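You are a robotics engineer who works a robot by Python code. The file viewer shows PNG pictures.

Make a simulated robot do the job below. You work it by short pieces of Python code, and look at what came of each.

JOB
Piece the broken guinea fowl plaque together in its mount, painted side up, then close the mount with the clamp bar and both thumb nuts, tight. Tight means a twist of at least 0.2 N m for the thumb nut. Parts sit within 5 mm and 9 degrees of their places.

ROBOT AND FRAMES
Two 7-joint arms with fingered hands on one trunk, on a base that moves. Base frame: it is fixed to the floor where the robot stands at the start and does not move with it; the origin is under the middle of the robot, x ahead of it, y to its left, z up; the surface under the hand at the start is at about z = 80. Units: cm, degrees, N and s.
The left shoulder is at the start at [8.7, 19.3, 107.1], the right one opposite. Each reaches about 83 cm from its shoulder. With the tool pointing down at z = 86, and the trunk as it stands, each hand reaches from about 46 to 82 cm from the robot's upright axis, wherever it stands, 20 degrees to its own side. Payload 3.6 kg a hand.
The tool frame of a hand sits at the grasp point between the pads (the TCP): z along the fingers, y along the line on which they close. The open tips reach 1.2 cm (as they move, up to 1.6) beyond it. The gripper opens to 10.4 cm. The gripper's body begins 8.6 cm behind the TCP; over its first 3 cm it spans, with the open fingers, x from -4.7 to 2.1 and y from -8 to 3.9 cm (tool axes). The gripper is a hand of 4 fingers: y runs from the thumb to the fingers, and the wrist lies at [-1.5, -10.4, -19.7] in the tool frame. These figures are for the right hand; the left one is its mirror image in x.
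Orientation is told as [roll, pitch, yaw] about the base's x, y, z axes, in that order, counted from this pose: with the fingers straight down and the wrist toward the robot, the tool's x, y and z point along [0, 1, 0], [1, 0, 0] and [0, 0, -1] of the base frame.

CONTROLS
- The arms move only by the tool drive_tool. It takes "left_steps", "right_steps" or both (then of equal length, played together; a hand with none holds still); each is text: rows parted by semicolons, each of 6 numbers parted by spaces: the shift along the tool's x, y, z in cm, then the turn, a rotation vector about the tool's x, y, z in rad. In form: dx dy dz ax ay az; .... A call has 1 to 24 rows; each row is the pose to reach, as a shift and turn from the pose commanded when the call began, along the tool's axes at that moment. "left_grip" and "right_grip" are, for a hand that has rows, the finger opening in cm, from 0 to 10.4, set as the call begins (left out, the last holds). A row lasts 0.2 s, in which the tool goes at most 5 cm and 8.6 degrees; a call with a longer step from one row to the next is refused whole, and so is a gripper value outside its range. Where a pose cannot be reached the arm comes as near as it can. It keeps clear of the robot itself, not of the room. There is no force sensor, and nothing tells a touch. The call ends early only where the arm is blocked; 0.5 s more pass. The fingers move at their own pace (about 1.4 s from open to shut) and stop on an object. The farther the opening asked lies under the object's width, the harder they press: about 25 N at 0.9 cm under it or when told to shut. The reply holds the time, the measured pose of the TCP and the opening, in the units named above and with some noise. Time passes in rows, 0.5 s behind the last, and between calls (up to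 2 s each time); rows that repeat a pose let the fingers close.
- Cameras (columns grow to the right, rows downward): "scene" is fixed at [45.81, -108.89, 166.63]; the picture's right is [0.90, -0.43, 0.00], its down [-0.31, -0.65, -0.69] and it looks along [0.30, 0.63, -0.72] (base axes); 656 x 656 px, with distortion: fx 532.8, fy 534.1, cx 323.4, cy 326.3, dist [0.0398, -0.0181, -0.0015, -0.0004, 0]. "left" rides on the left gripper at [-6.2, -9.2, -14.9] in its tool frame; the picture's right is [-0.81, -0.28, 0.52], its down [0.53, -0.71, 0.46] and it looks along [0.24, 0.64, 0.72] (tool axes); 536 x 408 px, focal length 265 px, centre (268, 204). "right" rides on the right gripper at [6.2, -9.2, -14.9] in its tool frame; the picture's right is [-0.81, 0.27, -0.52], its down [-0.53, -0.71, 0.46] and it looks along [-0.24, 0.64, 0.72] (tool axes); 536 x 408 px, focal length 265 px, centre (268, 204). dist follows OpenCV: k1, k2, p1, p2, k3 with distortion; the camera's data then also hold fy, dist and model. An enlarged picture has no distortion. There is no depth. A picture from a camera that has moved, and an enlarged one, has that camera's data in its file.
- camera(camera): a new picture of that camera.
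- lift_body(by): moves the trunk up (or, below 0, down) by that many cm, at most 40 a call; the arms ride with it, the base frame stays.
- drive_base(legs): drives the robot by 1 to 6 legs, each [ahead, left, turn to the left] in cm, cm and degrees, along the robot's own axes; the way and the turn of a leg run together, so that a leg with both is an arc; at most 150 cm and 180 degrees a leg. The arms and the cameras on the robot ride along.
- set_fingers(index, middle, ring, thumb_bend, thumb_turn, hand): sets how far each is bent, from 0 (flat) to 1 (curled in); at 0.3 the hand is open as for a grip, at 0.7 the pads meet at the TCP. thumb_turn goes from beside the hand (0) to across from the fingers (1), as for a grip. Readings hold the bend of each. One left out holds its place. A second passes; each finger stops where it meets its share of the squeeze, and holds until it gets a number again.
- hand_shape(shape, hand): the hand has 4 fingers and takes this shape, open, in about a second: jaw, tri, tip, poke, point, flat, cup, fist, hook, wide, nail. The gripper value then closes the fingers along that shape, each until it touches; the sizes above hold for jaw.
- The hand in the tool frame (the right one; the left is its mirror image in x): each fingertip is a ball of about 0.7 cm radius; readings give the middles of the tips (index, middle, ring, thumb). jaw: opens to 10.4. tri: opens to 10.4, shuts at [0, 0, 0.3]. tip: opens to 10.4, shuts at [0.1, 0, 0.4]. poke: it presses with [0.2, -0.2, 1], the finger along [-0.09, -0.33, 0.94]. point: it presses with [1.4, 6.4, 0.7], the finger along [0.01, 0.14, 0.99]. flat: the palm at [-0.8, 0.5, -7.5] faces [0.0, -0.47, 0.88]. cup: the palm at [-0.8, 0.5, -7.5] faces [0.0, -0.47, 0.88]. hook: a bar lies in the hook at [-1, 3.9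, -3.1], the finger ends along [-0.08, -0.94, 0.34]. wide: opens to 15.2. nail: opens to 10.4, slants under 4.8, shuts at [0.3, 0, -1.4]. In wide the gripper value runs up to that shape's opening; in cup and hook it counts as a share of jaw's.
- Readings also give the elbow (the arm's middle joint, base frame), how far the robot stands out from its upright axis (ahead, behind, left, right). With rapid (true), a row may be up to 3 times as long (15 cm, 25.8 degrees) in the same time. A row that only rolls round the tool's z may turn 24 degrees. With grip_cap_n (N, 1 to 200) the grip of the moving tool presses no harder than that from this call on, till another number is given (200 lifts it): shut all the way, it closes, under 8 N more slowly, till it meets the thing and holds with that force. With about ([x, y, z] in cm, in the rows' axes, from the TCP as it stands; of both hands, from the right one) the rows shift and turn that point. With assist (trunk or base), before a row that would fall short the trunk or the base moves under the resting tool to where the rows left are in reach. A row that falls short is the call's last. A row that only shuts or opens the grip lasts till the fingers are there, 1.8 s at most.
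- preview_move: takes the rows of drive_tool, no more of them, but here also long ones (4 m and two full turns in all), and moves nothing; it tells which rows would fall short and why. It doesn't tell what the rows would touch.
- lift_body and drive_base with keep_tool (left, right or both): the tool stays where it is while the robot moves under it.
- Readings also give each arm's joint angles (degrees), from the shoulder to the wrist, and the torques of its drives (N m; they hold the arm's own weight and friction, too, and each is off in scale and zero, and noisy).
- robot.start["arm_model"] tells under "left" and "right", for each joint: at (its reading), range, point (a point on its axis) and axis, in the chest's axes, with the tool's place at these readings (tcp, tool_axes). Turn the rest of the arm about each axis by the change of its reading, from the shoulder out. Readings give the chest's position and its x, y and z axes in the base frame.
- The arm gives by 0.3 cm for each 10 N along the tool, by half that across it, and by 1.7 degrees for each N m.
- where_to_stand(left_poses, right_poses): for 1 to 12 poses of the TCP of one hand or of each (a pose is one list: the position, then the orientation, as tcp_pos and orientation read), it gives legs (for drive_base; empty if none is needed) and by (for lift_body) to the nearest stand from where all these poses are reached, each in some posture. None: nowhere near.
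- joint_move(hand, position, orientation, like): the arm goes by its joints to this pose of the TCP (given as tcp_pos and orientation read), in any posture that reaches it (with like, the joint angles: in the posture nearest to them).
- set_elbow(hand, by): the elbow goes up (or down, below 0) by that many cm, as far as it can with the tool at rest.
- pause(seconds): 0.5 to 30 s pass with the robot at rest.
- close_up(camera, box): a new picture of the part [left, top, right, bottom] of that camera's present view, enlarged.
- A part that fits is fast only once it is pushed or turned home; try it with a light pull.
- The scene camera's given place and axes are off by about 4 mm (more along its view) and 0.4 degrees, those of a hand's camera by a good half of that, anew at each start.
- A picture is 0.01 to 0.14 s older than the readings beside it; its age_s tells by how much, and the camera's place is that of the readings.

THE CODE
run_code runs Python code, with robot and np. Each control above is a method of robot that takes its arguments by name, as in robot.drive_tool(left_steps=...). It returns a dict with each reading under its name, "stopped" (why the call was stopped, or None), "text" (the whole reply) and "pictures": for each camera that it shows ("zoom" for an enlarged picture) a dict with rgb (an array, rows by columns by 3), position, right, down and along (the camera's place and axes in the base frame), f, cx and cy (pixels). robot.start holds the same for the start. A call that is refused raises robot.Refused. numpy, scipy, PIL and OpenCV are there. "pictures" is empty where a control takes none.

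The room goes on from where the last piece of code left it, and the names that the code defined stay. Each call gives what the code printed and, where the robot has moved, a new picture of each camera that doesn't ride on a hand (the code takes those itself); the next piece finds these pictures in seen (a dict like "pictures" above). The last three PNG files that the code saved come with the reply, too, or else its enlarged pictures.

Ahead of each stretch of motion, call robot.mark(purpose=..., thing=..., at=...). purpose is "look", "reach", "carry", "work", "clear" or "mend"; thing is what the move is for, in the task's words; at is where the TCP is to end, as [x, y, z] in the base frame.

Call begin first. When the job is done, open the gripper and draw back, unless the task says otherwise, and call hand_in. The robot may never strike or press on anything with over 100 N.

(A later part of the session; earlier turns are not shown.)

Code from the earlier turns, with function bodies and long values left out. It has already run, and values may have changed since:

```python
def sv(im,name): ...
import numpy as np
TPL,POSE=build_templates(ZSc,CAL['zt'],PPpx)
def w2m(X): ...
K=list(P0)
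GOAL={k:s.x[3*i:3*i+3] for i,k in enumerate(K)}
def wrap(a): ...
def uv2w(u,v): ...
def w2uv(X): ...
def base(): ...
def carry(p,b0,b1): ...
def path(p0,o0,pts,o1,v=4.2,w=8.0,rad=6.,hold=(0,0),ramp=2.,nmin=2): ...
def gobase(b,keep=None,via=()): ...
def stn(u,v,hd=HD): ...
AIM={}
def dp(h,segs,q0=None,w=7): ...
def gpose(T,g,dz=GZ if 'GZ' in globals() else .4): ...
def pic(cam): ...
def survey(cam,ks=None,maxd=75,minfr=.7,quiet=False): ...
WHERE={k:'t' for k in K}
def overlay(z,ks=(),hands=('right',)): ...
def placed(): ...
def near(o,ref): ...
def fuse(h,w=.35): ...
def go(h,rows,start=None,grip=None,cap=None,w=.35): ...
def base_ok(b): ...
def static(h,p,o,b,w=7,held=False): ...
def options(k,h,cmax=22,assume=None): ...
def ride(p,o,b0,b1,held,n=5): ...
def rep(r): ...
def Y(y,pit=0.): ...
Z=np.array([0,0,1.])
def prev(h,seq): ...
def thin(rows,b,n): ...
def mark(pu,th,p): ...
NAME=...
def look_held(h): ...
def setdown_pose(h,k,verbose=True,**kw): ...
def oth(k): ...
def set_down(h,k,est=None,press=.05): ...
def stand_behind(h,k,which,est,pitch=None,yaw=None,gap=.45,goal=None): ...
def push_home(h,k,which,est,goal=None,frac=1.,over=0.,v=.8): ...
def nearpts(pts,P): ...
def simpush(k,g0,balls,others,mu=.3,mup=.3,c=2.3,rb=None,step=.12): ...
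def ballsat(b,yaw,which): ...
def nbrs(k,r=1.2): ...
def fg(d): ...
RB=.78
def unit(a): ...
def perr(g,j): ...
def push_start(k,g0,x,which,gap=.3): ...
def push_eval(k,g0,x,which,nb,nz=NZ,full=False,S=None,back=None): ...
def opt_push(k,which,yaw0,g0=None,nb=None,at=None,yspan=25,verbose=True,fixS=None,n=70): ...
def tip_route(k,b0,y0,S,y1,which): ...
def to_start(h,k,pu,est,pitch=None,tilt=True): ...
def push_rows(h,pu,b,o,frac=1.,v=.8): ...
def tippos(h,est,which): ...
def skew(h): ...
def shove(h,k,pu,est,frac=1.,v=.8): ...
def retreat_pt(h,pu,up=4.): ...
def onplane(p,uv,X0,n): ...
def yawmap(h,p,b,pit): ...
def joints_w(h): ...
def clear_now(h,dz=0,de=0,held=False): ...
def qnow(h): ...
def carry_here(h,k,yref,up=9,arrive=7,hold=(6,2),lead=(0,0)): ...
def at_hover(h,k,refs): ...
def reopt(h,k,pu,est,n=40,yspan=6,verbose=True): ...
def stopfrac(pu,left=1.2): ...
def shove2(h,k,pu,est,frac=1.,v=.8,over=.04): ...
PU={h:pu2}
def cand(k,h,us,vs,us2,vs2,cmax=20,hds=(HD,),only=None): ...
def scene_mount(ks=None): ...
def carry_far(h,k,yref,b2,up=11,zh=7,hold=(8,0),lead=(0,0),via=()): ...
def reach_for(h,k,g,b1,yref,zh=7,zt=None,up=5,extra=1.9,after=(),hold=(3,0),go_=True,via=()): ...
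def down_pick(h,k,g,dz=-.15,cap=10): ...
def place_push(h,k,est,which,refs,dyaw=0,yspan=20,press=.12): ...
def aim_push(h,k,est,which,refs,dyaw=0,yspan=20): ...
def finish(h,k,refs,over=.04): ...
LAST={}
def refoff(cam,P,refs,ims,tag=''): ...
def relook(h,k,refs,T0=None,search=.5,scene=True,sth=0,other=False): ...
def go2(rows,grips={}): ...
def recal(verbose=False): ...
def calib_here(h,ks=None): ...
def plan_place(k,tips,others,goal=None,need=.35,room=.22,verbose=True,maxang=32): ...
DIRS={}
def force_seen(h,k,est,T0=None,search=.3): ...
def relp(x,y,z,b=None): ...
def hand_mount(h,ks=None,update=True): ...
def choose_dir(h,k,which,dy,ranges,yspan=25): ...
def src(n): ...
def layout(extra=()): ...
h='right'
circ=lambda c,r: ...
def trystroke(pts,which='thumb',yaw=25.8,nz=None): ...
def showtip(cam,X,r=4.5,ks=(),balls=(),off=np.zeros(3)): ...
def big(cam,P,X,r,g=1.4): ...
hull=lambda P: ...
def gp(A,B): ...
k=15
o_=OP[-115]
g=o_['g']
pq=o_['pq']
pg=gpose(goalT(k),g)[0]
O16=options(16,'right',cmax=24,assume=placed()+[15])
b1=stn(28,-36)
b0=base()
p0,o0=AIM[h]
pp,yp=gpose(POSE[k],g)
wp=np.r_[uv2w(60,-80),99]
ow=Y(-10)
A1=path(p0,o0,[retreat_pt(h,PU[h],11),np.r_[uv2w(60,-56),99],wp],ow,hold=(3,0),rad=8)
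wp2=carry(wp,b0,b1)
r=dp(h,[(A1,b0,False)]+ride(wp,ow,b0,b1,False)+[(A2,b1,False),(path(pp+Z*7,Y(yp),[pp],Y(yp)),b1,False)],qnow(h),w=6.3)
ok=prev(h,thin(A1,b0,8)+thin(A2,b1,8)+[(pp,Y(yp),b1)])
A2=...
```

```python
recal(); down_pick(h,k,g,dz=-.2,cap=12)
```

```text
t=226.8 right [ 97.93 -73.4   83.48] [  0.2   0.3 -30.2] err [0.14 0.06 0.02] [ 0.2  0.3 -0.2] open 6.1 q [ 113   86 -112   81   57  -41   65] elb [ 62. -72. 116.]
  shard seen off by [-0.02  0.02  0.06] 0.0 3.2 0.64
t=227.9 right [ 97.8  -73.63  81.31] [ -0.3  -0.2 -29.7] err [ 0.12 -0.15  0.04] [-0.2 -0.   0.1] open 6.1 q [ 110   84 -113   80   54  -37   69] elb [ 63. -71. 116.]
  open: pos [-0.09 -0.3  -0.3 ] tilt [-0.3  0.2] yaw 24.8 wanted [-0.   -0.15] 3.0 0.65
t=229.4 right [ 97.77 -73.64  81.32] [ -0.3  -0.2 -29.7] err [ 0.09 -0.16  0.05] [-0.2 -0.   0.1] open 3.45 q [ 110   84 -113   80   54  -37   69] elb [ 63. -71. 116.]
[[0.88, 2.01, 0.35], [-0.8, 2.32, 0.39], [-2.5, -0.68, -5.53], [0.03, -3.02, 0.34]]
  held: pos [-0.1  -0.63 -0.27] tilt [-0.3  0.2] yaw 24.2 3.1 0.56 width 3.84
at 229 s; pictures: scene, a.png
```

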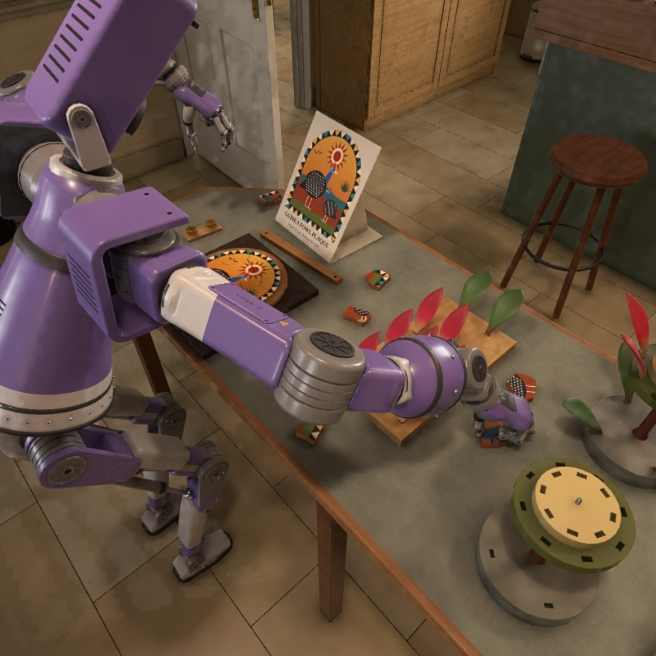

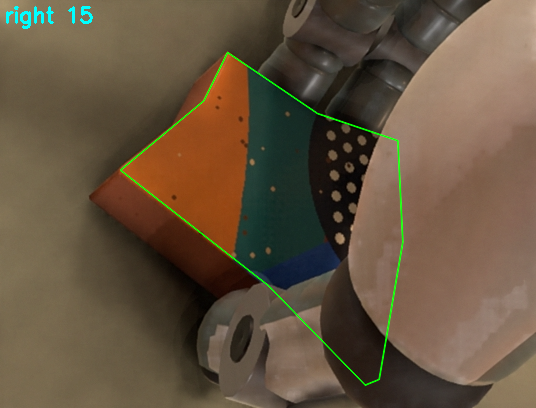

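```python
fuse(h,.4)
pq,oq,pu=choose_dir(h,k,'fingers',-40,[(-12,-5),(-3,3),(7,12),(15,22)],yspan=25); oq=near(oq,259); p0,o0=AIM[h]; print(pq,oq)
C_=path(p0,o0,[p0+[-1,3,15],np.r_[uv2w(62,-62),99],pq+Z*8,pq+Z*2],oq,hold=(9,2),rad=8); r=dp(h,[(C_,None,True)],qnow(h)); rep(r); print(len(C_))
prev(h,thin(C_,base(),22)+[(pq,oq,base())])
```

```text
set-down: dir -10 dist 3.65 gap 1.61 side 0.60 normal 5
  push fingers: start [2.3 1.7] end [2.96 5.58] yaw -138.8 cost 0.11 -> [[0.01, 0.02, -0.47], [-0.05, 0.11, 0.98], [0.05, -0.06, -1.97]] squeeze 0.00 {}
set-down: dir 2 dist 3.50 gap 2.16 side 0.83 normal 7
  push fingers: start [3.71 1.69] end [3.47 5.43] yaw -135.3 cost 0.13 -> [[-0.05, -0.03, -0.6], [-0.11, 0.04, 1.12], [0.03, -0.11, -2.38]] squeeze 0.00 {}
set-down: dir 10 dist 3.35 gap 2.16 side 0.77 normal 15
  push fingers: start [4.46 1.93] end [3.82 5.49] yaw -141.2 cost 0.11 -> [[-0.02, -0.02, 0.49], [0.04, 0.03, 2.55], [0.06, -0.09, -1.39]] squeeze 0.00 {}
set-down: dir 15 dist 3.20 gap 1.86 side 0.69 normal 20
  push fingers: start [6.47 2.64] end [5.55 6.01] yaw -155.5 cost 0.12 -> [[-0.01, -0.02, -0.07], [0.01, -0.02, 0.89], [-0.04, -0.03, -0.63]] squeeze 0.00 {}
chosen (7, 12)
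[ 61.96464627 -20.7036302   83.36598001] [  0.           0.         260.29792383]
  cost 46 margin 5 clear 2.4 stand psi [115, 100, 90, 90, 90, 95, 95, 95, 95, 95, 85, 80, 80, 85, 95, 100, 100, 105, 105, 105, 105] end q [118, -1, -114, 114, 109, -93, -133]
41
  preview: ok
at 229 s; pictures: scene
```

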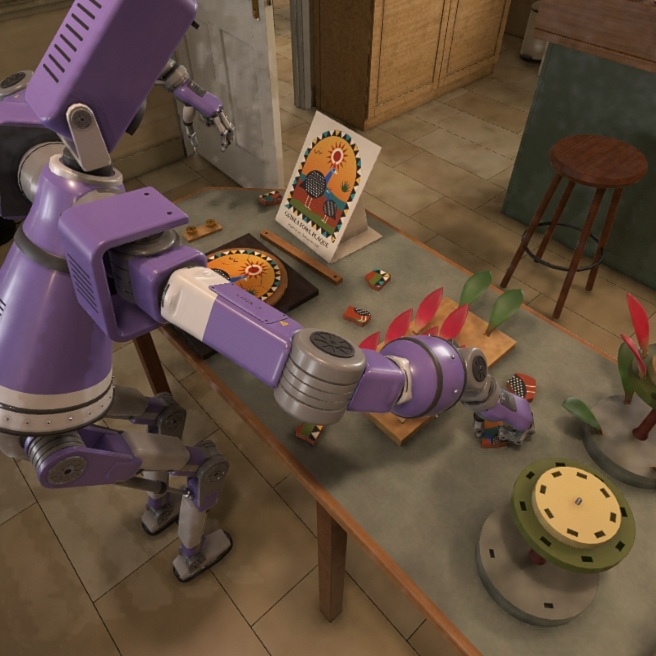

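```python
DIRS[k]=(15,22); pq,oq=setdown_pose(h,k); oq=near(oq,259)
C_=path(p0,o0,[p0+[-1,3,15],np.r_[uv2w(68,-62),99],pq+Z*8,pq+Z*2],oq,hold=(9,2),rad=8); r=dp(h,[(C_,None,True)],qnow(h)); rep(r)
if prev(h,thin(C_,base(),22)+[(pq,oq,base())]) and r['clear'][0]>1:
    mark('carry',NAME[k],pq); go(h,C_); refs=[17,3,10,2,12]; est=at_hover(h,k,refs)
```

```text
set-down: dir 15 dist 3.20 gap 1.86 side 0.69 normal 20
  cost 50 margin 21 clear 2.4 stand psi [110, 105, 110, 110, 110, 110, 110, 105, 85, 80, 80, 80, 85, 95, 105, 110, 110, 110, 110, 110, 105] end q [118, 0, -114, 114, 108, -93, -133]
  preview: ok
t=238.7 right [ 62.27 -20.73  85.16] [-1.000e-01  0.000e+00  2.601e+02] err [ 0.04  0.16 -0.21] [-0.1  0.  -0.2] open 3.33 q [ 112    2 -109  113  105  -99 -132] elb [ 78. -33. 113.]
  held: pos [ 0.18 -0.51 -0.51] tilt [-0.3  0.2] yaw 25.5 2.7 0.56 open 3.33
   ref 17 [-0.    0.01 -0.01] 2.6 0.79
   ref 3 [ 0.01  0.02 -0.02] 1.1 0.91
   ref 10 [-0.02  0.02 -0.02] 1.6 0.94
  true-aim [ 0.03  0.12 -0.15]
at 239 s; pictures: scene, a.png, b.png
```

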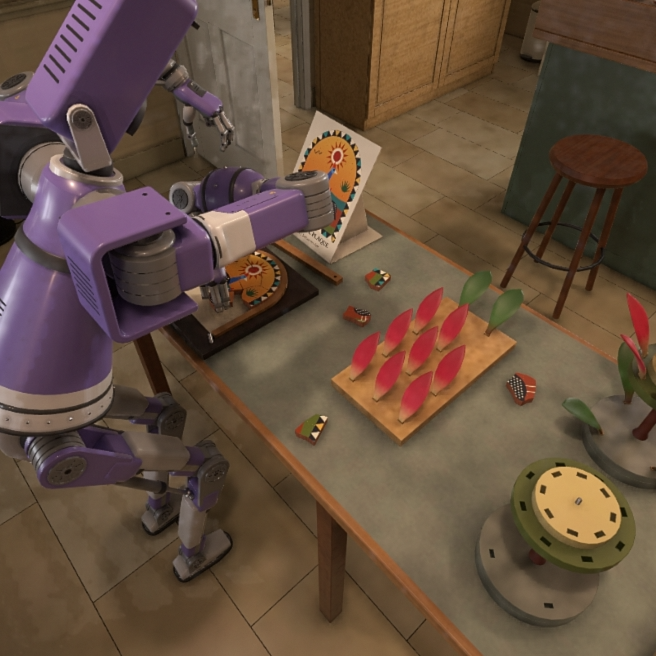

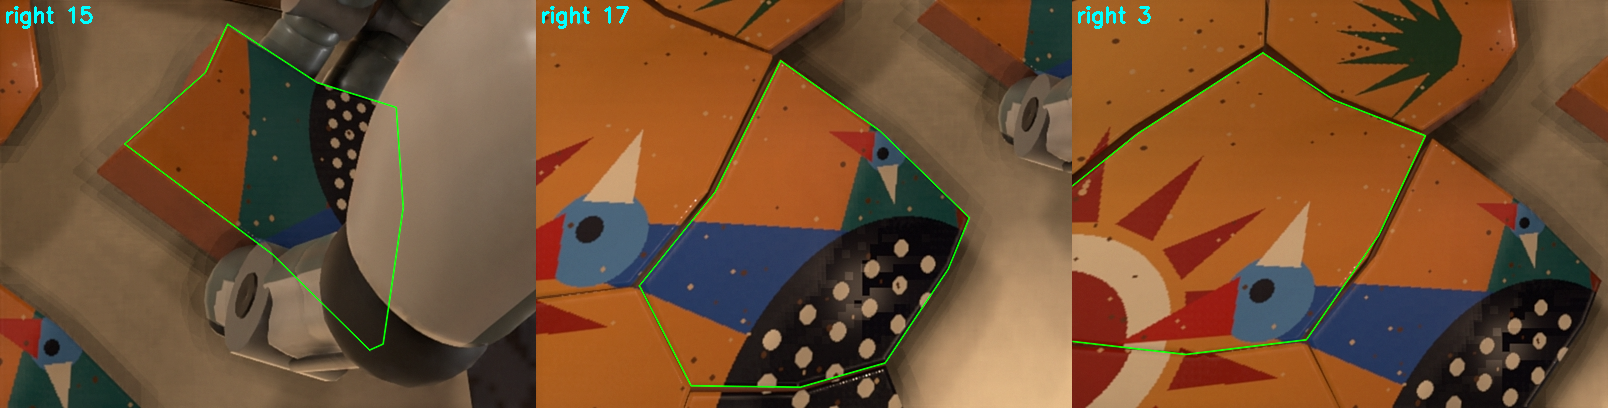

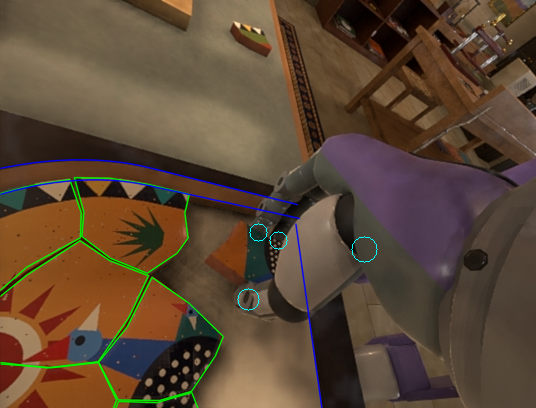

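```python
est,pu,fr=place_push(h,k,est,'fingers',refs,dyaw=-55,yspan=12)
```

```text
set-down: dir 15 dist 3.05 gap 1.75 side 0.69 normal 20
t=239.8 right [ 62.18 -20.9   83.25] [  0.4   0.  259.2] err [ 0.12 -0.13  0.09] [0.3 0.  0.1] open 3.33 q [ 110    2 -111  112  102  -98 -131] elb [ 78. -33. 112.]
t=241.3 right [ 62.24 -20.81  83.23] [  0.3   0.  259.3] err [ 0.18 -0.04  0.07] [0.2 0.  0.2] open 5.53 q [ 110    2 -111  112  102  -98 -131] elb [ 78. -33. 112.]
[[0.77, 3.82, 0.38], [-0.84, 3.1, 0.34], [-2.57, -0.62, -5.66], [-0.1, -3.62, 0.26]]
   ref 17 [ 0.02 -0.04 -0.01] 0.2 2.7 0.79
   ref 3 [ 0.03 -0.02 -0.02] 0.1 1.1 0.87
   ref 10 [ 0.02 -0.03 -0.02] -0.1 1.5 0.94
   hand  [ 0.9  -3.1   0.34] dz 0.00 3.1 0.57 
   scene [  0.59  -2.39 -10.65] 99.0 0.0 (not used)
  shard 15 off goal [ 0.93 -3.09  0.37] hand true-aim [ 0.2  -0.07  0.05]
  push fingers: start [6.37 2.56] end [5.29 5.89] yaw 194.4 cost 0.15 -> [[0.04, -0.01, -1.66], [0.01, -0.01, 0.61], [0.04, -0.02, -2.34]] squeeze 0.00 {}
t=244.1 right [ 62.01 -21.54  84.39] [-1.000e-01  1.870e+01  1.943e+02] err [ 0.02 -0.01 -0.17] [ 0.1 -0.   0.1] open 5.14 q [ 108   22 -104  129   89  -76  -72] elb [ 80. -44. 112.]
   ref 17 [-0.15 -0.1   0.01] 0.1 2.5 0.84
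   ref 10 [-0.14 -0.08 -0.02] -0.2 1.3 0.84
   hand  [ 1.09 -3.29 -9.85] dz -0.22 7.1 0.27 
   scene [  0.84  -3.27 -10.66] 2.7 0.92 
  shard 15 off goal [  0.93  -3.31 -10.45] hand true-aim [-0.08  0.07 -0.12]
  shard has moved since the plan
  go on: tip gap 0.16, end shifted by [0.06 0.1 ], cost 0.34 -> 0.31, pred [ 0.09  0.09 -3.5 ]
  tip along 0.00 across -0.00 height 0.83
t=245.6 right [ 64.38 -20.46  84.53] [ -0.2  18.6 194.4] err [ 0.11 -0.08 -0.2 ] [-0.1 -0.1  0.2] open 5.14 q [ 108   22 -103  125   91  -77  -77] elb [ 80. -44. 112.]
  expected [ 0.57 -1.05 -9.76]
   ref 17 [-0.01  0.03  0.04] -0.1 1.8 0.51
   ref 3 [ 0.01  0.09 -0.03] 0.0 1.1 0.65
   ref 10 [-0.    0.07 -0.02] -0.1 1.4 0.95
   ref 2 [-0.02  0.08 -0.02] 0.1 1.8 0.95
   hand  [ 0.63 -0.96 -8.96] dz 0.02 3.5 0.55 
   scene [ 0.56 -0.92 -8.91] 2.6 0.92 
  shard 15 off goal [ 0.56 -0.94 -8.92] hand true-aim [ 0.11 -0.01 -0.21]
  go on: tip gap -0.07, end shifted by [0. 0.], cost 0.28 -> 0.28, pred [ 0.08  0.09 -3.37]
at 246 s; pictures: scene, a.png
```

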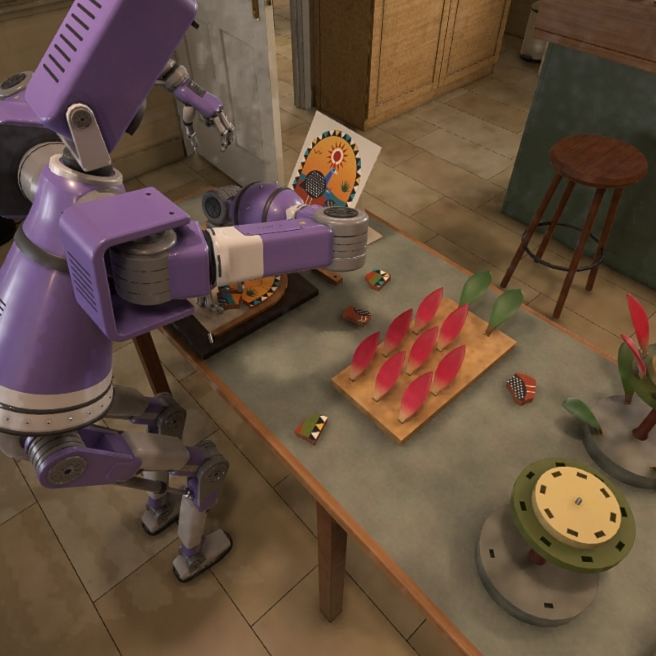

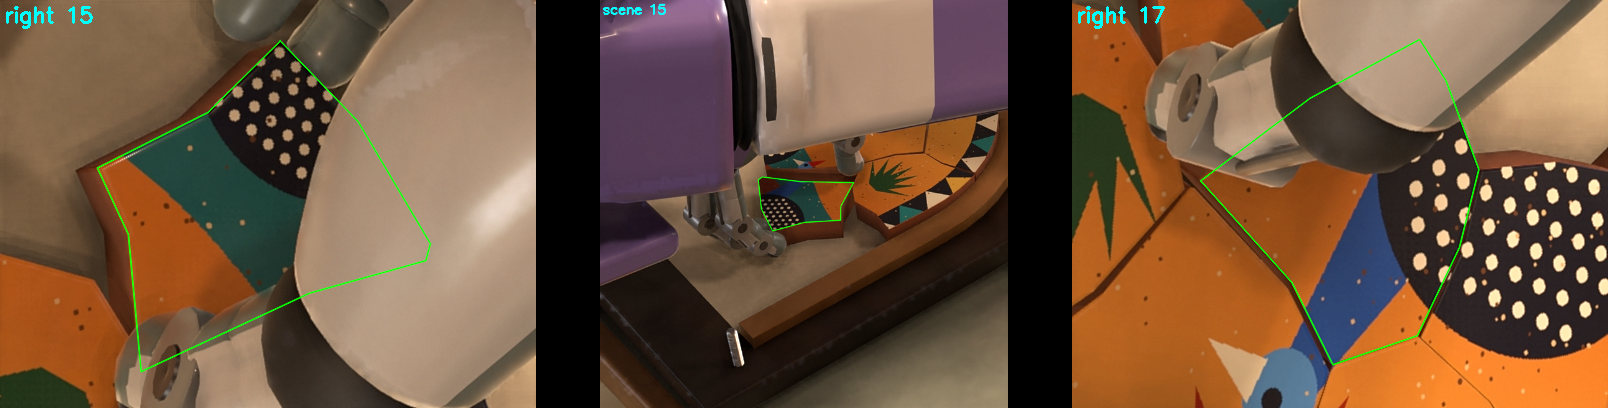

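```python
est=finish(h,k,refs,over=.05); sv(layout([(circ(b_,RB),(0,0,255)) for b_ in ballsat(w2m(tippos(h,est,'fingers')),LAST['pu']['yaw'],'fingers')]),'b.png')
```

```text
t=246.5 right [ 65.3  -19.72  84.76] [-1.000e-01  1.850e+01  1.945e+02] err [ 0.04  0.02 -0.05] [ 0.  -0.2  0.3] open 5.16 q [ 109   22 -102  122   92  -77  -79] elb [ 79. -44. 112.]
  expected [ 0.09  0.09 -3.49]
   ref 3 [ 0.08 -0.02  0.02] -0.2 1.5 0.83
   ref 10 [ 0.06 -0.01 -0.01] -0.2 1.4 0.93
   ref 2 [ 0.07  0.01 -0.03] 0.0 1.7 0.77
   hand  [ 0.    0.   -1.65] dz 0.02 4.5 0.5 
   scene [ 0.01  0.1  -1.77] 3.0 0.91 
  shard 15 off goal [ 0.01  0.08 -1.77] hand true-aim [ 0.11  0.02 -0.06]
at 247 s; pictures: scene, a.png, b.png
```

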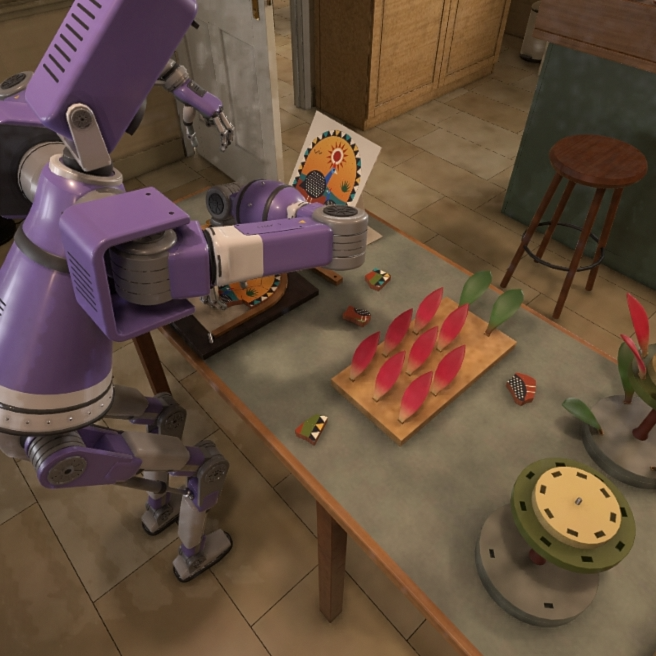

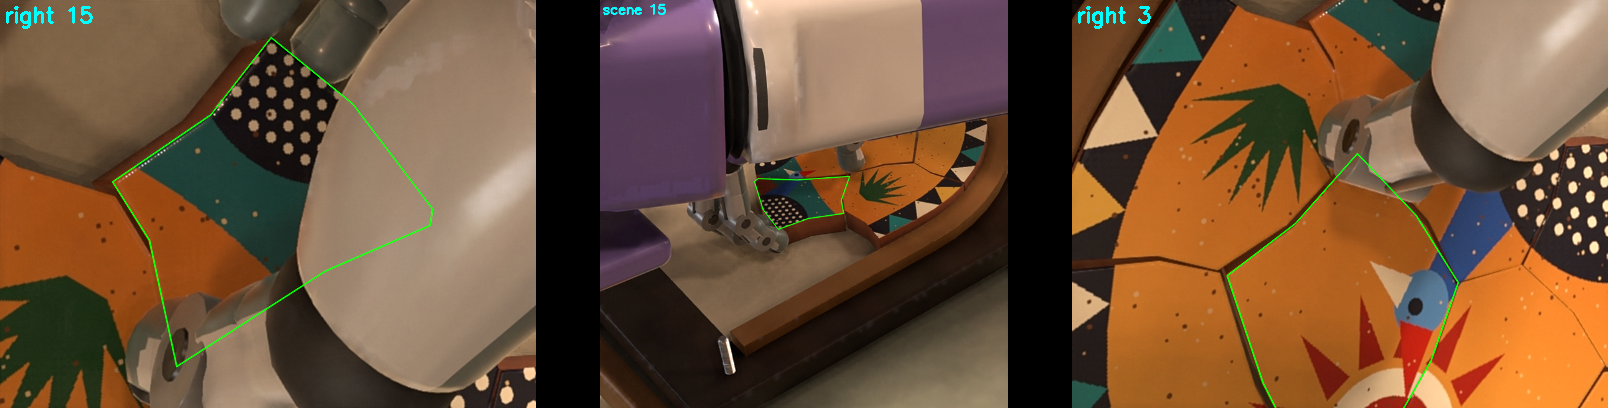

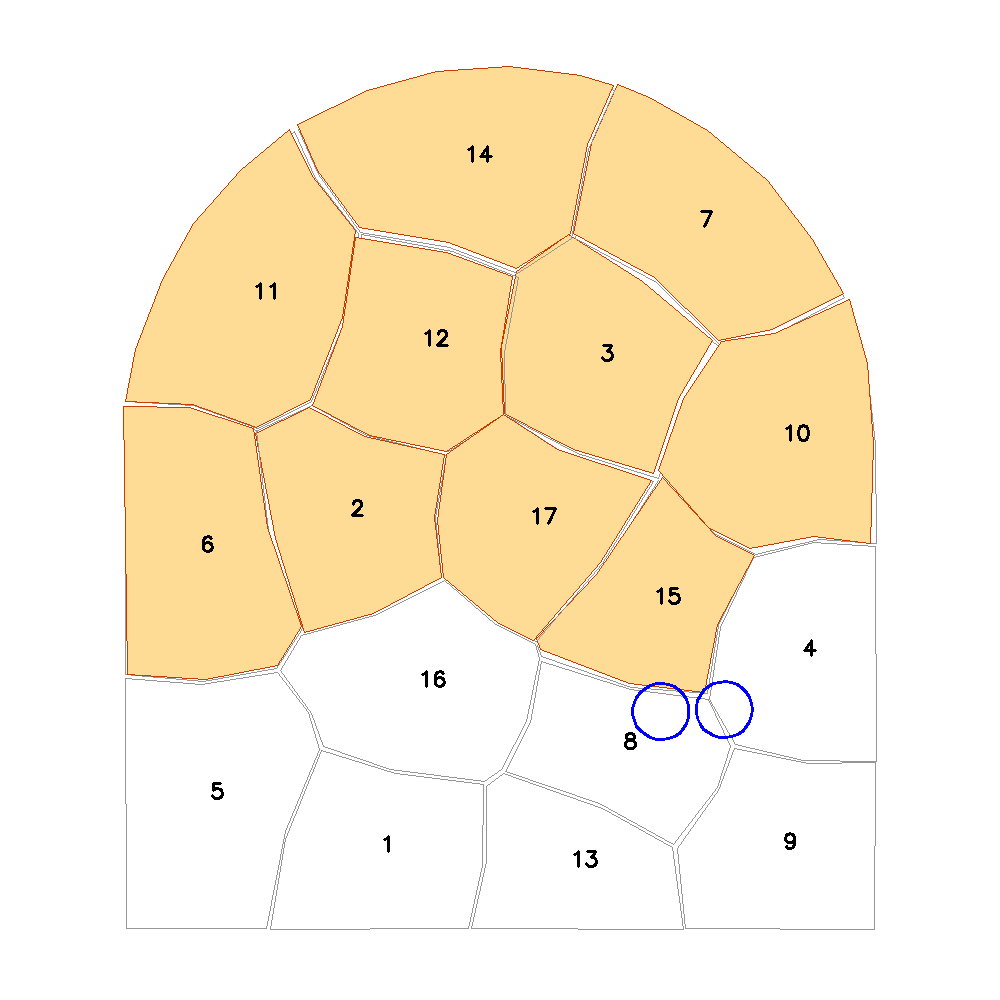

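```python
k=16; OP=cand(16,'right',[28],[-36],[28],[-36],only=[-170,155]); g=OP[-170]['g']
for a in (-170,155):
    o_=OP[a]; opt_push(k,'fingers',o_['yq'],g0=GOAL[k]+np.r_[o_['pl']['off'],0],yspan=25,n=25)
pp,yp=gpose(POSE[k],g)
reach_for(h,k,g,None,-24,zh=7,zt=98,up=10,via=[np.r_[uv2w(68,-62),99]],hold=(3,4),go_=False)
```

```text
a= 105 c=18 w=6.7 | pick yaw(rel) -125 hand clear 1.4 | place yaw  103 push dir -18 dist 2.3 gap 1.30 side 0.43 normal 10
a= 155 c=17 w=5.3 | pick yaw(rel)  -75 hand clear 1.3 | place yaw  153 push dir -18 dist 3.2 gap 2.05 side 0.43 normal 10
a=-170 c=18 w=5.0 | pick yaw(rel)  -40 hand clear 2.5 | place yaw -172 push dir  12 dist 3.1 gap 1.98 side 0.79 normal 20
a=-110 c=12 w=6.7 | pick yaw(rel)   20 hand clear 0.9 | place yaw -112 push dir  -8 dist 2.6 gap 1.76 side 0.61 normal  0
a= -30 c=13 w=5.2 | pick yaw(rel)  100 hand clear -8.6 | place yaw  -32 push dir -18 dist 3.2 gap 2.05 side 0.43 normal 10
a=  10 c=18 w=5.0 | pick yaw(rel)  140 hand clear -4.9 | place yaw    8 push dir   2 dist 3.4 gap 2.55 side 0.79 normal 10
a=  30 c=17 w=5.6 | pick yaw(rel)  160 hand clear -3.4 | place yaw   28 push dir  12 dist 3.1 gap 1.98 side 0.79 normal 20
155 fingers pick [(19, 28, -36, 16.1)] 
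      place [(25, 28, -36, 16.1)]
-170 fingers pick [(28, 28, -36, 16.1)] 
      place [(26, 28, -36, 16.1)]
  push fingers: start [-1.41  0.05] end [-2.75  3.33] yaw -153.9 cost 0.27 -> [[-0.03, -0.07, 3.8], [0.12, -0.0, 4.19], [-0.13, -0.1, 1.06]] squeeze 0.00 {}
  push fingers: start [-3.34  0.03] end [-2.29  3.33] yaw 169.3 cost 0.11 -> [[0.01, 0.01, -0.07], [-0.04, 0.04, 1.23], [0.06, -0.03, -1.39]] squeeze 0.00 {}
  cost 20 margin 15 clear 2.5 stand psi [90, 85, 85, 85, 85, 85, 85, 85, 85, 85, 85, 85, 85, 85, 85, 85, 85, 85] end q [83, 59, -62, 50, 55, -46, 40]
  preview: ok
at 247 s; pictures: scene
```

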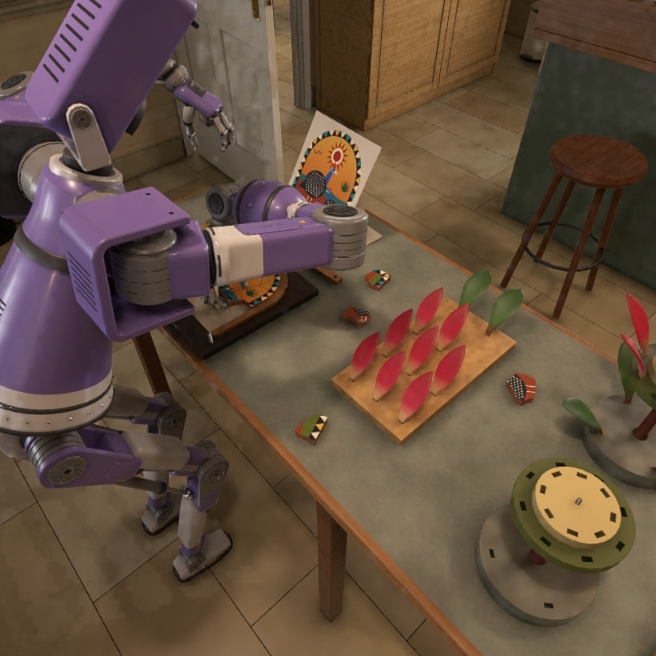

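```python
reach_for(h,k,g,None,-24,zh=7,zt=98,up=10,via=[np.r_[uv2w(68,-62),99]],hold=(3,4))
```

```text
cost 20 margin 15 clear 2.5 stand psi [90, 85, 85, 85, 85, 85, 85, 85, 85, 85, 85, 85, 85, 85, 85, 85, 85, 85] end q [83, 59, -62, 50, 55, -46, 40]
  preview: ok
t=253.9 right [109.55 -67.18  88.53] [ -0.1  -0.1 -24.4] err [ 0.24 -0.02  0.07] [-0.1 -0.1 -0.1] open 7.33 q [112  66 -99  59  69 -47  46] elb [ 71. -65. 115.]
({'petal': 6.0, 'board': 6.4, 'stand': 2.4, 'card': 42.7}, {'petal': 11.9, 'board': 21.4, 'stand': 13.9, 'card': 47.4}) ({'petal': 4.1, 'board': 3.1, 'stand': 3.6, 'card': 42.0}, {'petal': 5.8, 'board': 15.1, 'stand': 13.9, 'card': 46.0})
right 16(0.08,-0.03,dz0.05,0.0|0.92)
  in the mount (scene):
at 254 s; pictures: scene, b.png
```

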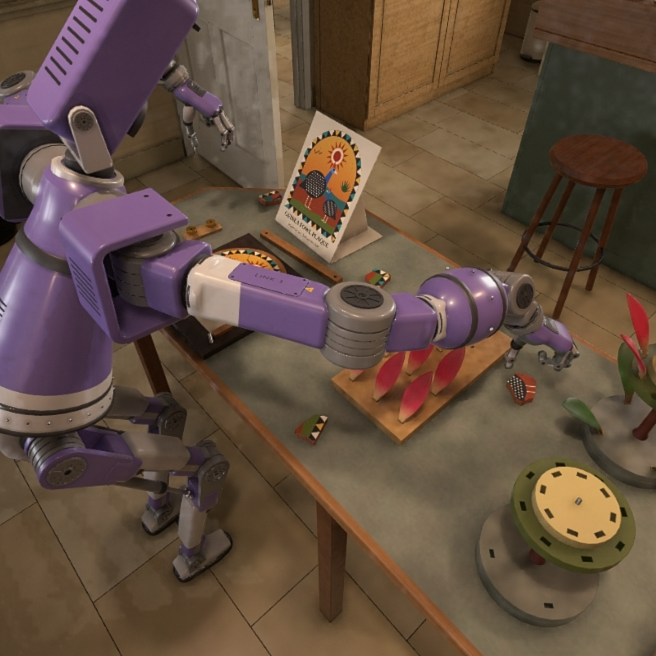

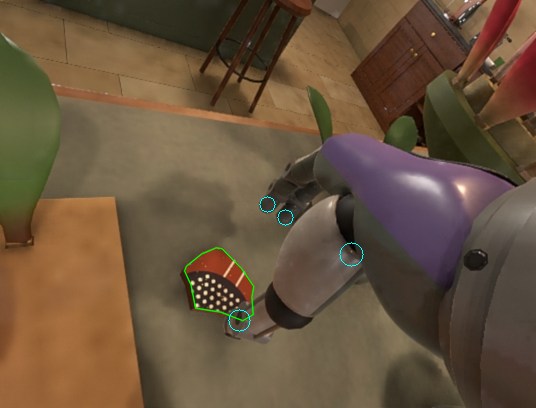

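```python
recal(); down_pick(h,k,g,dz=-.2,cap=12); fuse(h,.4)
pq,oq,pu=choose_dir(h,k,'fingers',0,[(-20,-13),(-12,-6),(-4,2),(5,12)],yspan=25); oq=near(oq,204); p0,o0=AIM[h]; print(pq,oq)
C_=path(p0,o0,[p0+[-1,2,16],np.r_[uv2w(70,-62),99],pq+Z*8,pq+Z*2],oq,hold=(9,2),rad=8); r=dp(h,[(C_,None,True)],qnow(h)); rep(r); print(len(C_))
prev(h,thin(C_,base(),22)+[(pq,oq,base())])
```

```text
t=255.3 right [109.31 -67.2   83.51] [ -0.1  -0.1 -24.4] err [-0.01 -0.04  0.05] [-0.1 -0.1 -0.1] open 7.33 q [105  63 -99  54  69 -41  48] elb [ 72. -64. 113.]
  shard seen off by [0.06 0.04 0.03] -0.0 4.1 0.66
t=256.4 right [109.51 -67.06  81.24] [ -0.1  -0.1 -24.4] err [0.12 0.04 0.  ] [-0.2 -0.2 -0.1] open 7.33 q [102  61 -99  50  70 -38  47] elb [ 72. -63. 112.]
  open: pos [-0.07 -0.13 -0.37] tilt [-0.1  0.1] yaw 80.0 wanted [-0.   -0.04] 5.4 0.53
t=257.9 right [109.53 -67.07  81.28] [ -0.1  -0.1 -24.4] err [0.14 0.03 0.04] [-0.2 -0.2 -0.1] open 4.71 q [102  61 -99  50  70 -38  47] elb [ 73. -64. 112.]
[[0.91, 3.08, 0.3], [-0.91, 2.31, 0.35], [-2.57, -0.62, -5.66], [0.0, -3.67, 0.31]]
  held: pos [-0.05 -0.39 -0.33] tilt [-0.1  0.1] yaw 81.0 6.1 0.45 width 5.0
set-down: dir -15 dist 3.65 gap 2.44 side 0.45 normal 8
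  push fingers: start [-4.88 -0.23] end [-3.87  3.54] yaw -156.7 cost 0.11 -> [[0.03, -0.0, -0.49], [-0.01, 0.09, 0.69], [0.06, -0.1, -1.95]] squeeze 0.00 {}
set-down: dir -8 dist 3.35 gap 2.37 side 0.60 normal 0
  push fingers: start [-4.01 -0.09] end [-3.54  3.5 ] yaw -156.7 cost 0.10 -> [[-0.01, 0.0, 0.24], [-0.04, 0.09, 1.24], [0.05, -0.09, -1.39]] squeeze 0.00 {}
set-down: dir -2 dist 3.20 gap 2.33 side 0.69 normal 5
  push fingers: start [-3.49  0.02] end [-3.34  3.48] yaw -156.7 cost 0.10 -> [[-0.01, 0.01, 0.09], [-0.04, 0.09, 1.22], [0.06, -0.08, -1.6]] squeeze 0.00 {}
set-down: dir 10 dist 2.90 gap 1.96 side 0.75 normal 17
  push fingers: start [-2.12  0.28] end [-2.84  3.33] yaw -157.2 cost 0.22 -> [[-0.0, -0.09, 0.65], [0.12, -0.04, 2.75], [-0.05, -0.13, -2.15]] squeeze 0.00 {}
chosen (-4, 2)
[ 57.7446794  -13.78376665  83.30065447] [  0.           0.         203.31741024]
  cost 18 margin 23 clear 2.6 board psi [105, 95, 90, 90, 90, 90, 90, 90, 90, 90, 90, 90, 90, 90, 90, 90, 90] end q [107, 4, -102, 105, 114, -79, -91]
34
  preview: ok
at 258 s; pictures: scene, a.png
```

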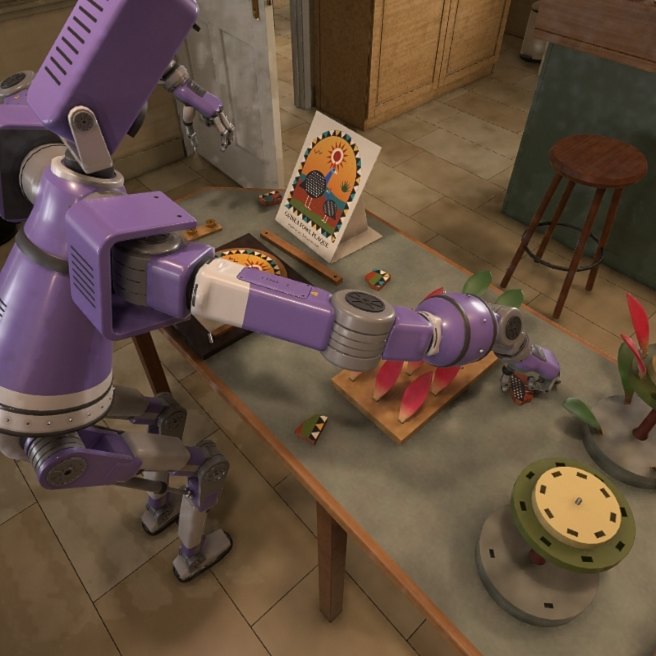

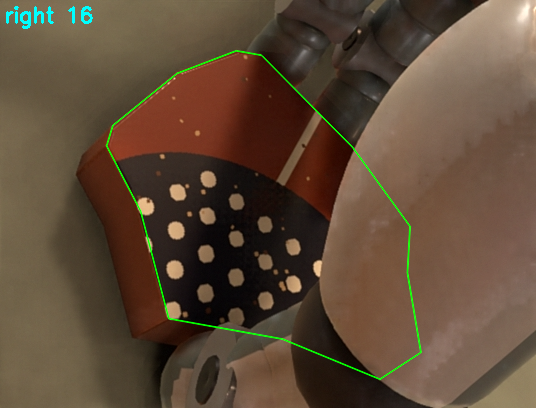

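```python
mark('carry',NAME[k],pq); go(h,C_); refs=[17,2,15,6,3,12]; est=at_hover(h,k,refs)
```

```text
t=265.9 right [ 57.71 -14.07  85.46] [-1.000e-01  1.000e-01  2.035e+02] err [-0.03 -0.29  0.16] [-0.1  0.1  0.2] open 4.09 q [102   5 -98 105 109 -83 -89] elb [ 78. -35. 108.]
  held: pos [ 0.2  -0.18 -0.18] tilt [-0.1  0.1] yaw 79.5 2.2 0.61 open 4.09
   ref 17 [-0.04  0.05 -0.05] 2.5 0.81
   ref 15 [-0.02  0.08 -0.06] 2.2 0.87
  true-aim [-0.05 -0.12  0.05]
at 266 s; pictures: scene, a.png, b.png
```

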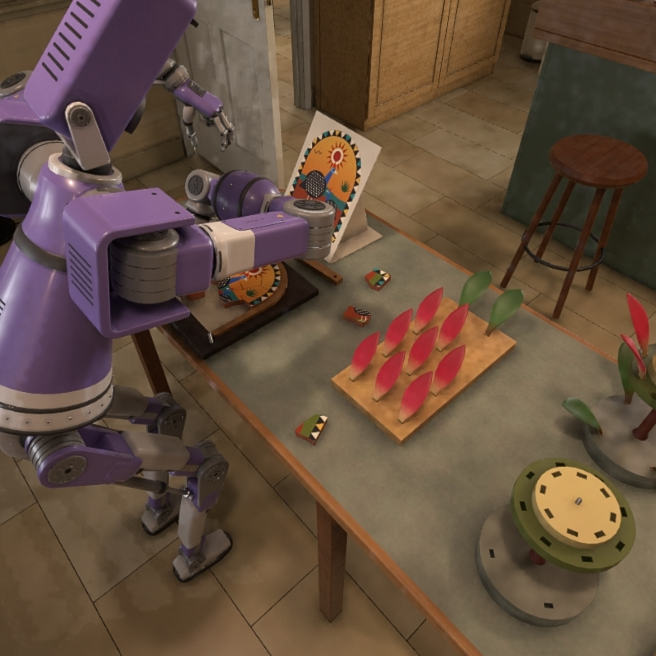

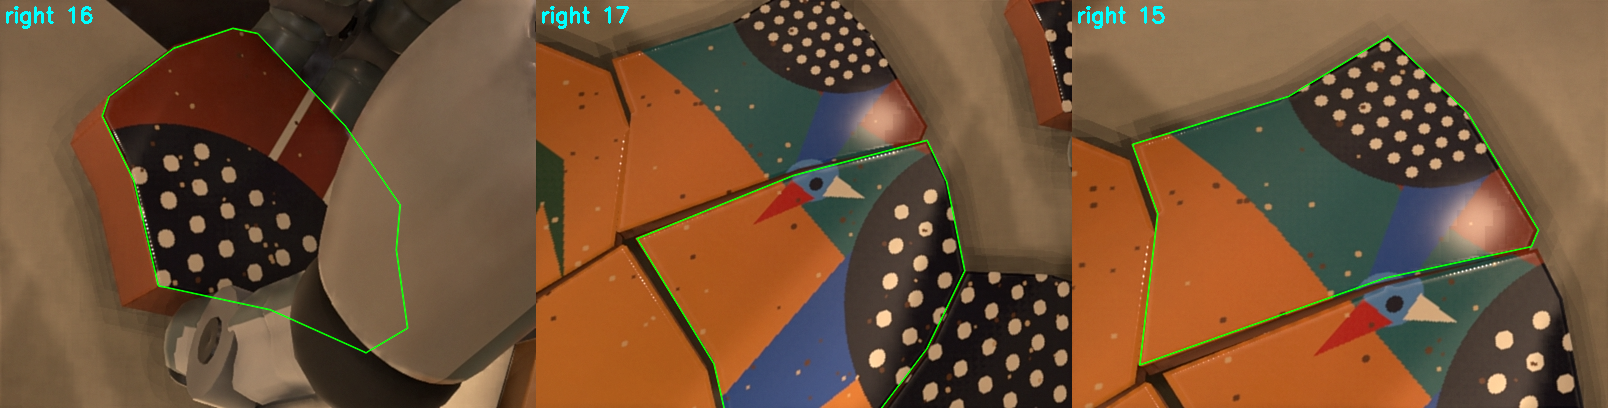

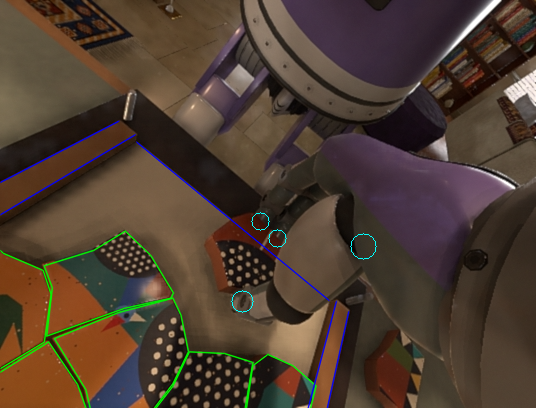

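```python
est,pu,fr=place_push(h,k,est,'fingers',refs,dyaw=0,yspan=15)
```

```text
set-down: dir -2 dist 3.05 gap 2.19 side 0.69 normal 5
t=267.2 right [ 57.94 -13.45  83.45] [-2.000e-01  0.000e+00  2.047e+02] err [-0.09 -0.12  0.17] [-0.3  0.1  0. ] open 4.05 q [ 100    4 -100  102  108  -83  -93] elb [ 77. -34. 107.]
t=268.6 right [ 57.92 -13.45  83.41] [-2.000e-01  0.000e+00  2.047e+02] err [-0.11 -0.12  0.13] [-0.3  0.1  0. ] open 5.82 q [ 100    4 -100  102  108  -83  -93] elb [ 77. -34. 107.]
[[0.89, 3.55, 0.4], [-0.87, 3.59, 0.35], [-2.49, -0.68, -5.65], [-0.06, -3.7, 0.29]]
   ref 17 [-0.09  0.04  0.03] 0.2 2.3 0.86
   ref 15 [-0.07  0.05  0.02] 0.1 1.9 0.98
   hand  [-0.21 -2.9   0.65] dz -0.14 3.4 0.59 
   scene [-0.22 -2.96  2.23] 99.0 0.0 (not used)
  shard 16 off goal [-0.25 -2.91  0.76] hand true-aim [-0.19 -0.08  0.15]
  push fingers: start [-3.71  0.44] end [-3.45  3.61] yaw 195.0 cost 0.12 -> [[-0.0, 0.0, 0.62], [-0.03, 0.08, 1.37], [0.05, -0.09, -0.91]] squeeze 0.00 {}
t=269.9 right [ 58.11 -12.2   84.41] [  0.4  16.7 195.1] err [-0.08 -0.07 -0.05] [ 0.1 -0.3  0.1] open 5.83 q [ 106    2 -102  113   93  -76  -69] elb [ 77. -33. 110.]
   ref 17 [ 0.08  0.08 -0.04] 0.0 1.3 1.0
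   ref 2 [ 0.08  0.09 -0.06] 0.0 2.2 0.79
   ref 15 [ 0.09  0.12 -0.06] -0.0 1.5 0.99
   ref 6 [ 0.09  0.08 -0.03] -0.0 2.4 0.58
   hand  [-0.17 -3.06  0.82] dz 0.07 4.5 0.7 
   scene [-0.25 -2.91  0.88] 6.1 0.44 (not used)
  shard 16 off goal [-0.25 -2.96  0.82] hand true-aim [-0.    0.02 -0.1 ]
  tip along 0.19 across 0.06 height 0.77
t=271.1 right [ 59.74 -11.86  84.7 ] [-1.000e-01  1.690e+01  1.943e+02] err [-0.24  0.09  0.01] [ 0.  -0.1  0.2] open 5.88 q [ 106    4 -101  112   94  -77  -72] elb [ 78. -34. 111.]
  expected [-0.1  -1.19  0.68]
   ref 17 [ 0.1   0.05 -0.06] -0.0 1.3 1.0
   ref 2 [ 0.12  0.05 -0.09] -0.1 2.1 0.76
   ref 15 [ 0.11  0.09 -0.08] -0.1 1.4 0.99
   ref 6 [ 0.13  0.03 -0.07] -0.1 2.1 0.57
   ref 3 [ 0.11  0.06 -0.07] -0.1 0.9 0.71
   hand  [-0.08 -1.58  0.95] dz 0.12 4.5 0.71 
   scene [-0.1  -1.43  0.83] 5.8 0.43 (not used)
  shard 16 off goal [-0.12 -1.47  0.88] hand true-aim [-0.13  0.15 -0.06]
  go on: tip gap -0.17, end shifted by [-0.3   0.05], cost 0.20 -> 0.08, pred [-0.02  0.01 -1.68]
at 271 s; pictures: scene, a.png
```

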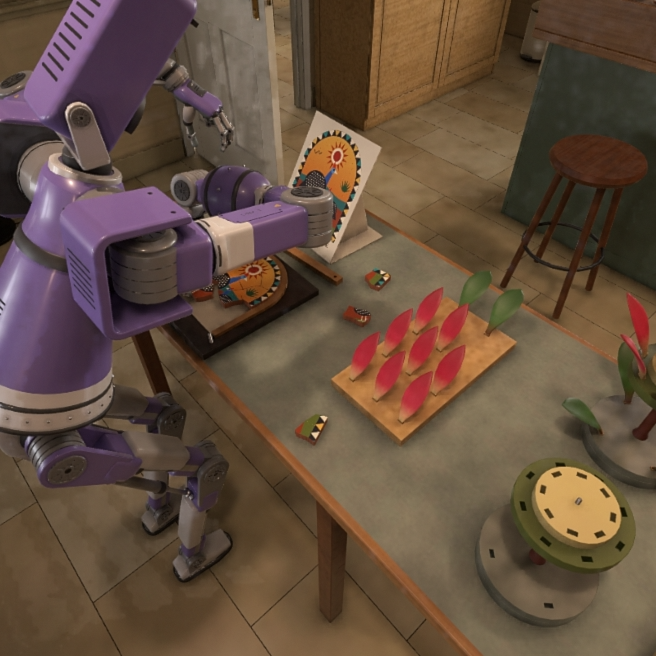

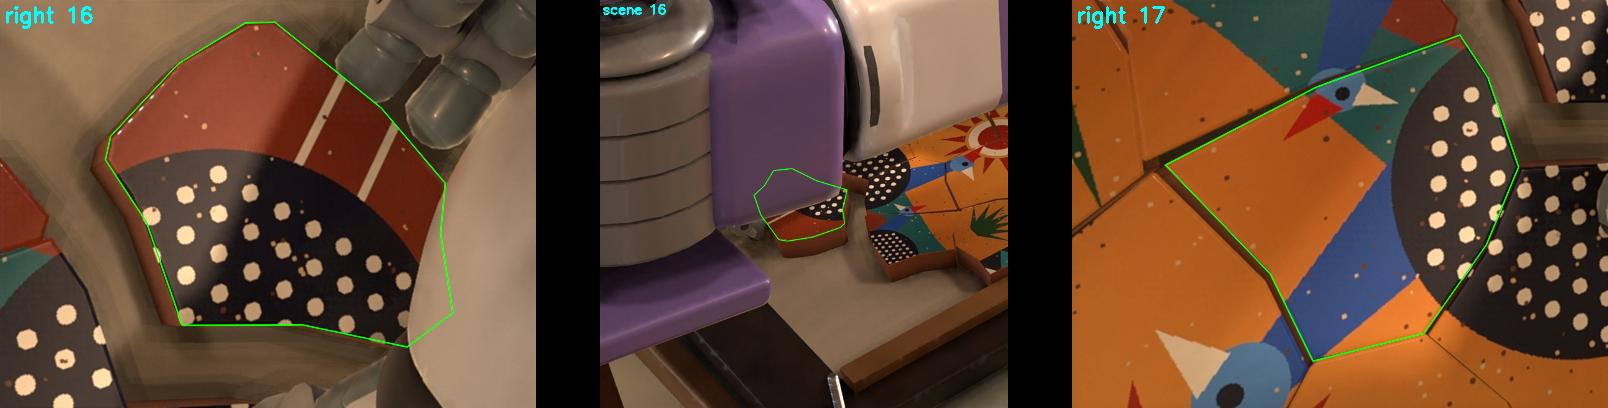

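```python
LAST['pu']['E']=LAST['pu']['E']+[.2,0]; est=finish(h,k,refs,over=.08)
```

```text
t=272.2 right [ 61.44 -11.81  84.65] [  0.   16.9 194.4] err [-0.13 -0.04 -0.02] [ 0.1 -0.1  0.3] open 5.88 q [ 106    5 -100  110   95  -77  -75] elb [ 78. -35. 111.]
  expected [0.09 0.03 0.53]
   ref 17 [-0.06  0.04 -0.01] -0.5 1.9 0.95
   ref 2 [-0.03  0.03 -0.03] 0.1 2.3 0.62
   ref 15 [-0.02  0.05 -0.02] -0.2 1.4 0.96
   ref 6 [-0.03  0.03 -0.02] -0.0 1.8 0.47
   ref 3 [-0.01  0.03 -0.02] -0.1 1.0 0.94
   ref 12 [-0.02  0.03  0.01] -0.0 1.1 0.69
   hand  [0.08 0.08 0.87] dz 0.00 4.9 0.66 
   scene [0.05 0.09 0.73] 5.6 0.4 (not used)
  shard 16 off goal [0.03 0.07 0.72] hand true-aim [-0.15 -0.01 -0.03]
at 272 s; pictures: scene, a.png
```

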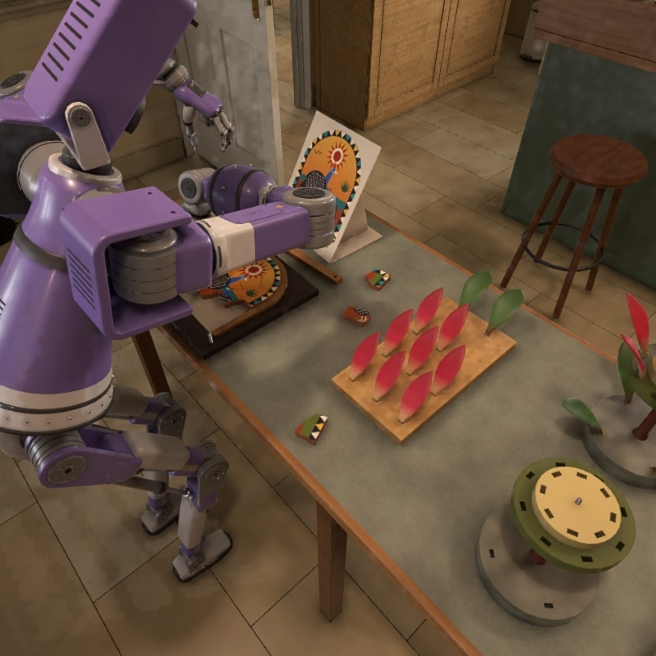

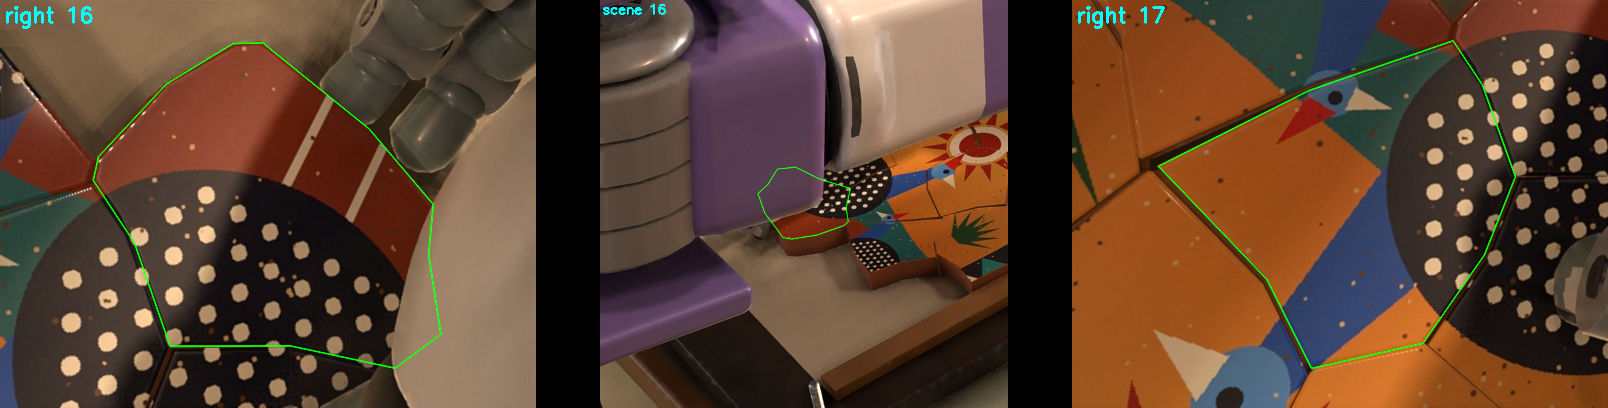

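```python
PU[h]=LAST['pu']; bu=[round(float(x),1) for x in w2uv(base()[:2])]
OP=cand(4,'left',[bu[0],32],[bu[1],-30],[bu[0],22,32],[bu[1],-42,-30,-24],cmax=24)
for a,o_ in OP.items():
    if abs(wrap(a-180))<50: opt_push(4,'fingers',o_['yq'],g0=GOAL[4]+np.r_[o_['pl']['off'],0],yspan=25,n=25)
```

```text
a= 170 c= 7 w=6.0 | pick yaw(rel)  -21 hand clear 5.0 | place yaw  168 push dir  -5 dist 2.8 gap 0.42 side 0.23 normal  8
a=   5 c= 9 w=5.9 | pick yaw(rel)  174 hand clear 0.0 | place yaw    3 push dir  -2 dist 5.6 gap 0.44 side 0.24 normal 10
a=  80 c=14 w=4.4 | pick yaw(rel) -111 hand clear 2.0 | place yaw   78 push dir -15 dist 7.9 gap 2.23 side 0.02 normal  2
170 fingers pick [(28, 27.7, -35.9, 16.1), (28, 32, -35.9, 16.1), (28, 27.7, -30, 16.1)] 
      place [(24, 27.7, -35.9, 16.1), (27, 22, -35.9, 16.1), (22, 27.7, -30, 16.1), (21, 32, -30, 16.1)]
5 thumb pick [] 
      place []
80 fingers pick [] 
      place [(6, 27.7, -35.9, 16.1), (3, 32, -35.9, 16.1), (1, 27.7, -30, 16.1)]
  push fingers: start [6.86 1.16] end [7.1  4.17] yaw -174.5 cost 0.08 -> [[-0.01, 0.01, -0.32], [-0.01, 0.1, 0.15], [0.02, -0.09, -1.06]] squeeze 0.00 {}
at 272 s; pictures: none, as the robot has not moved
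```

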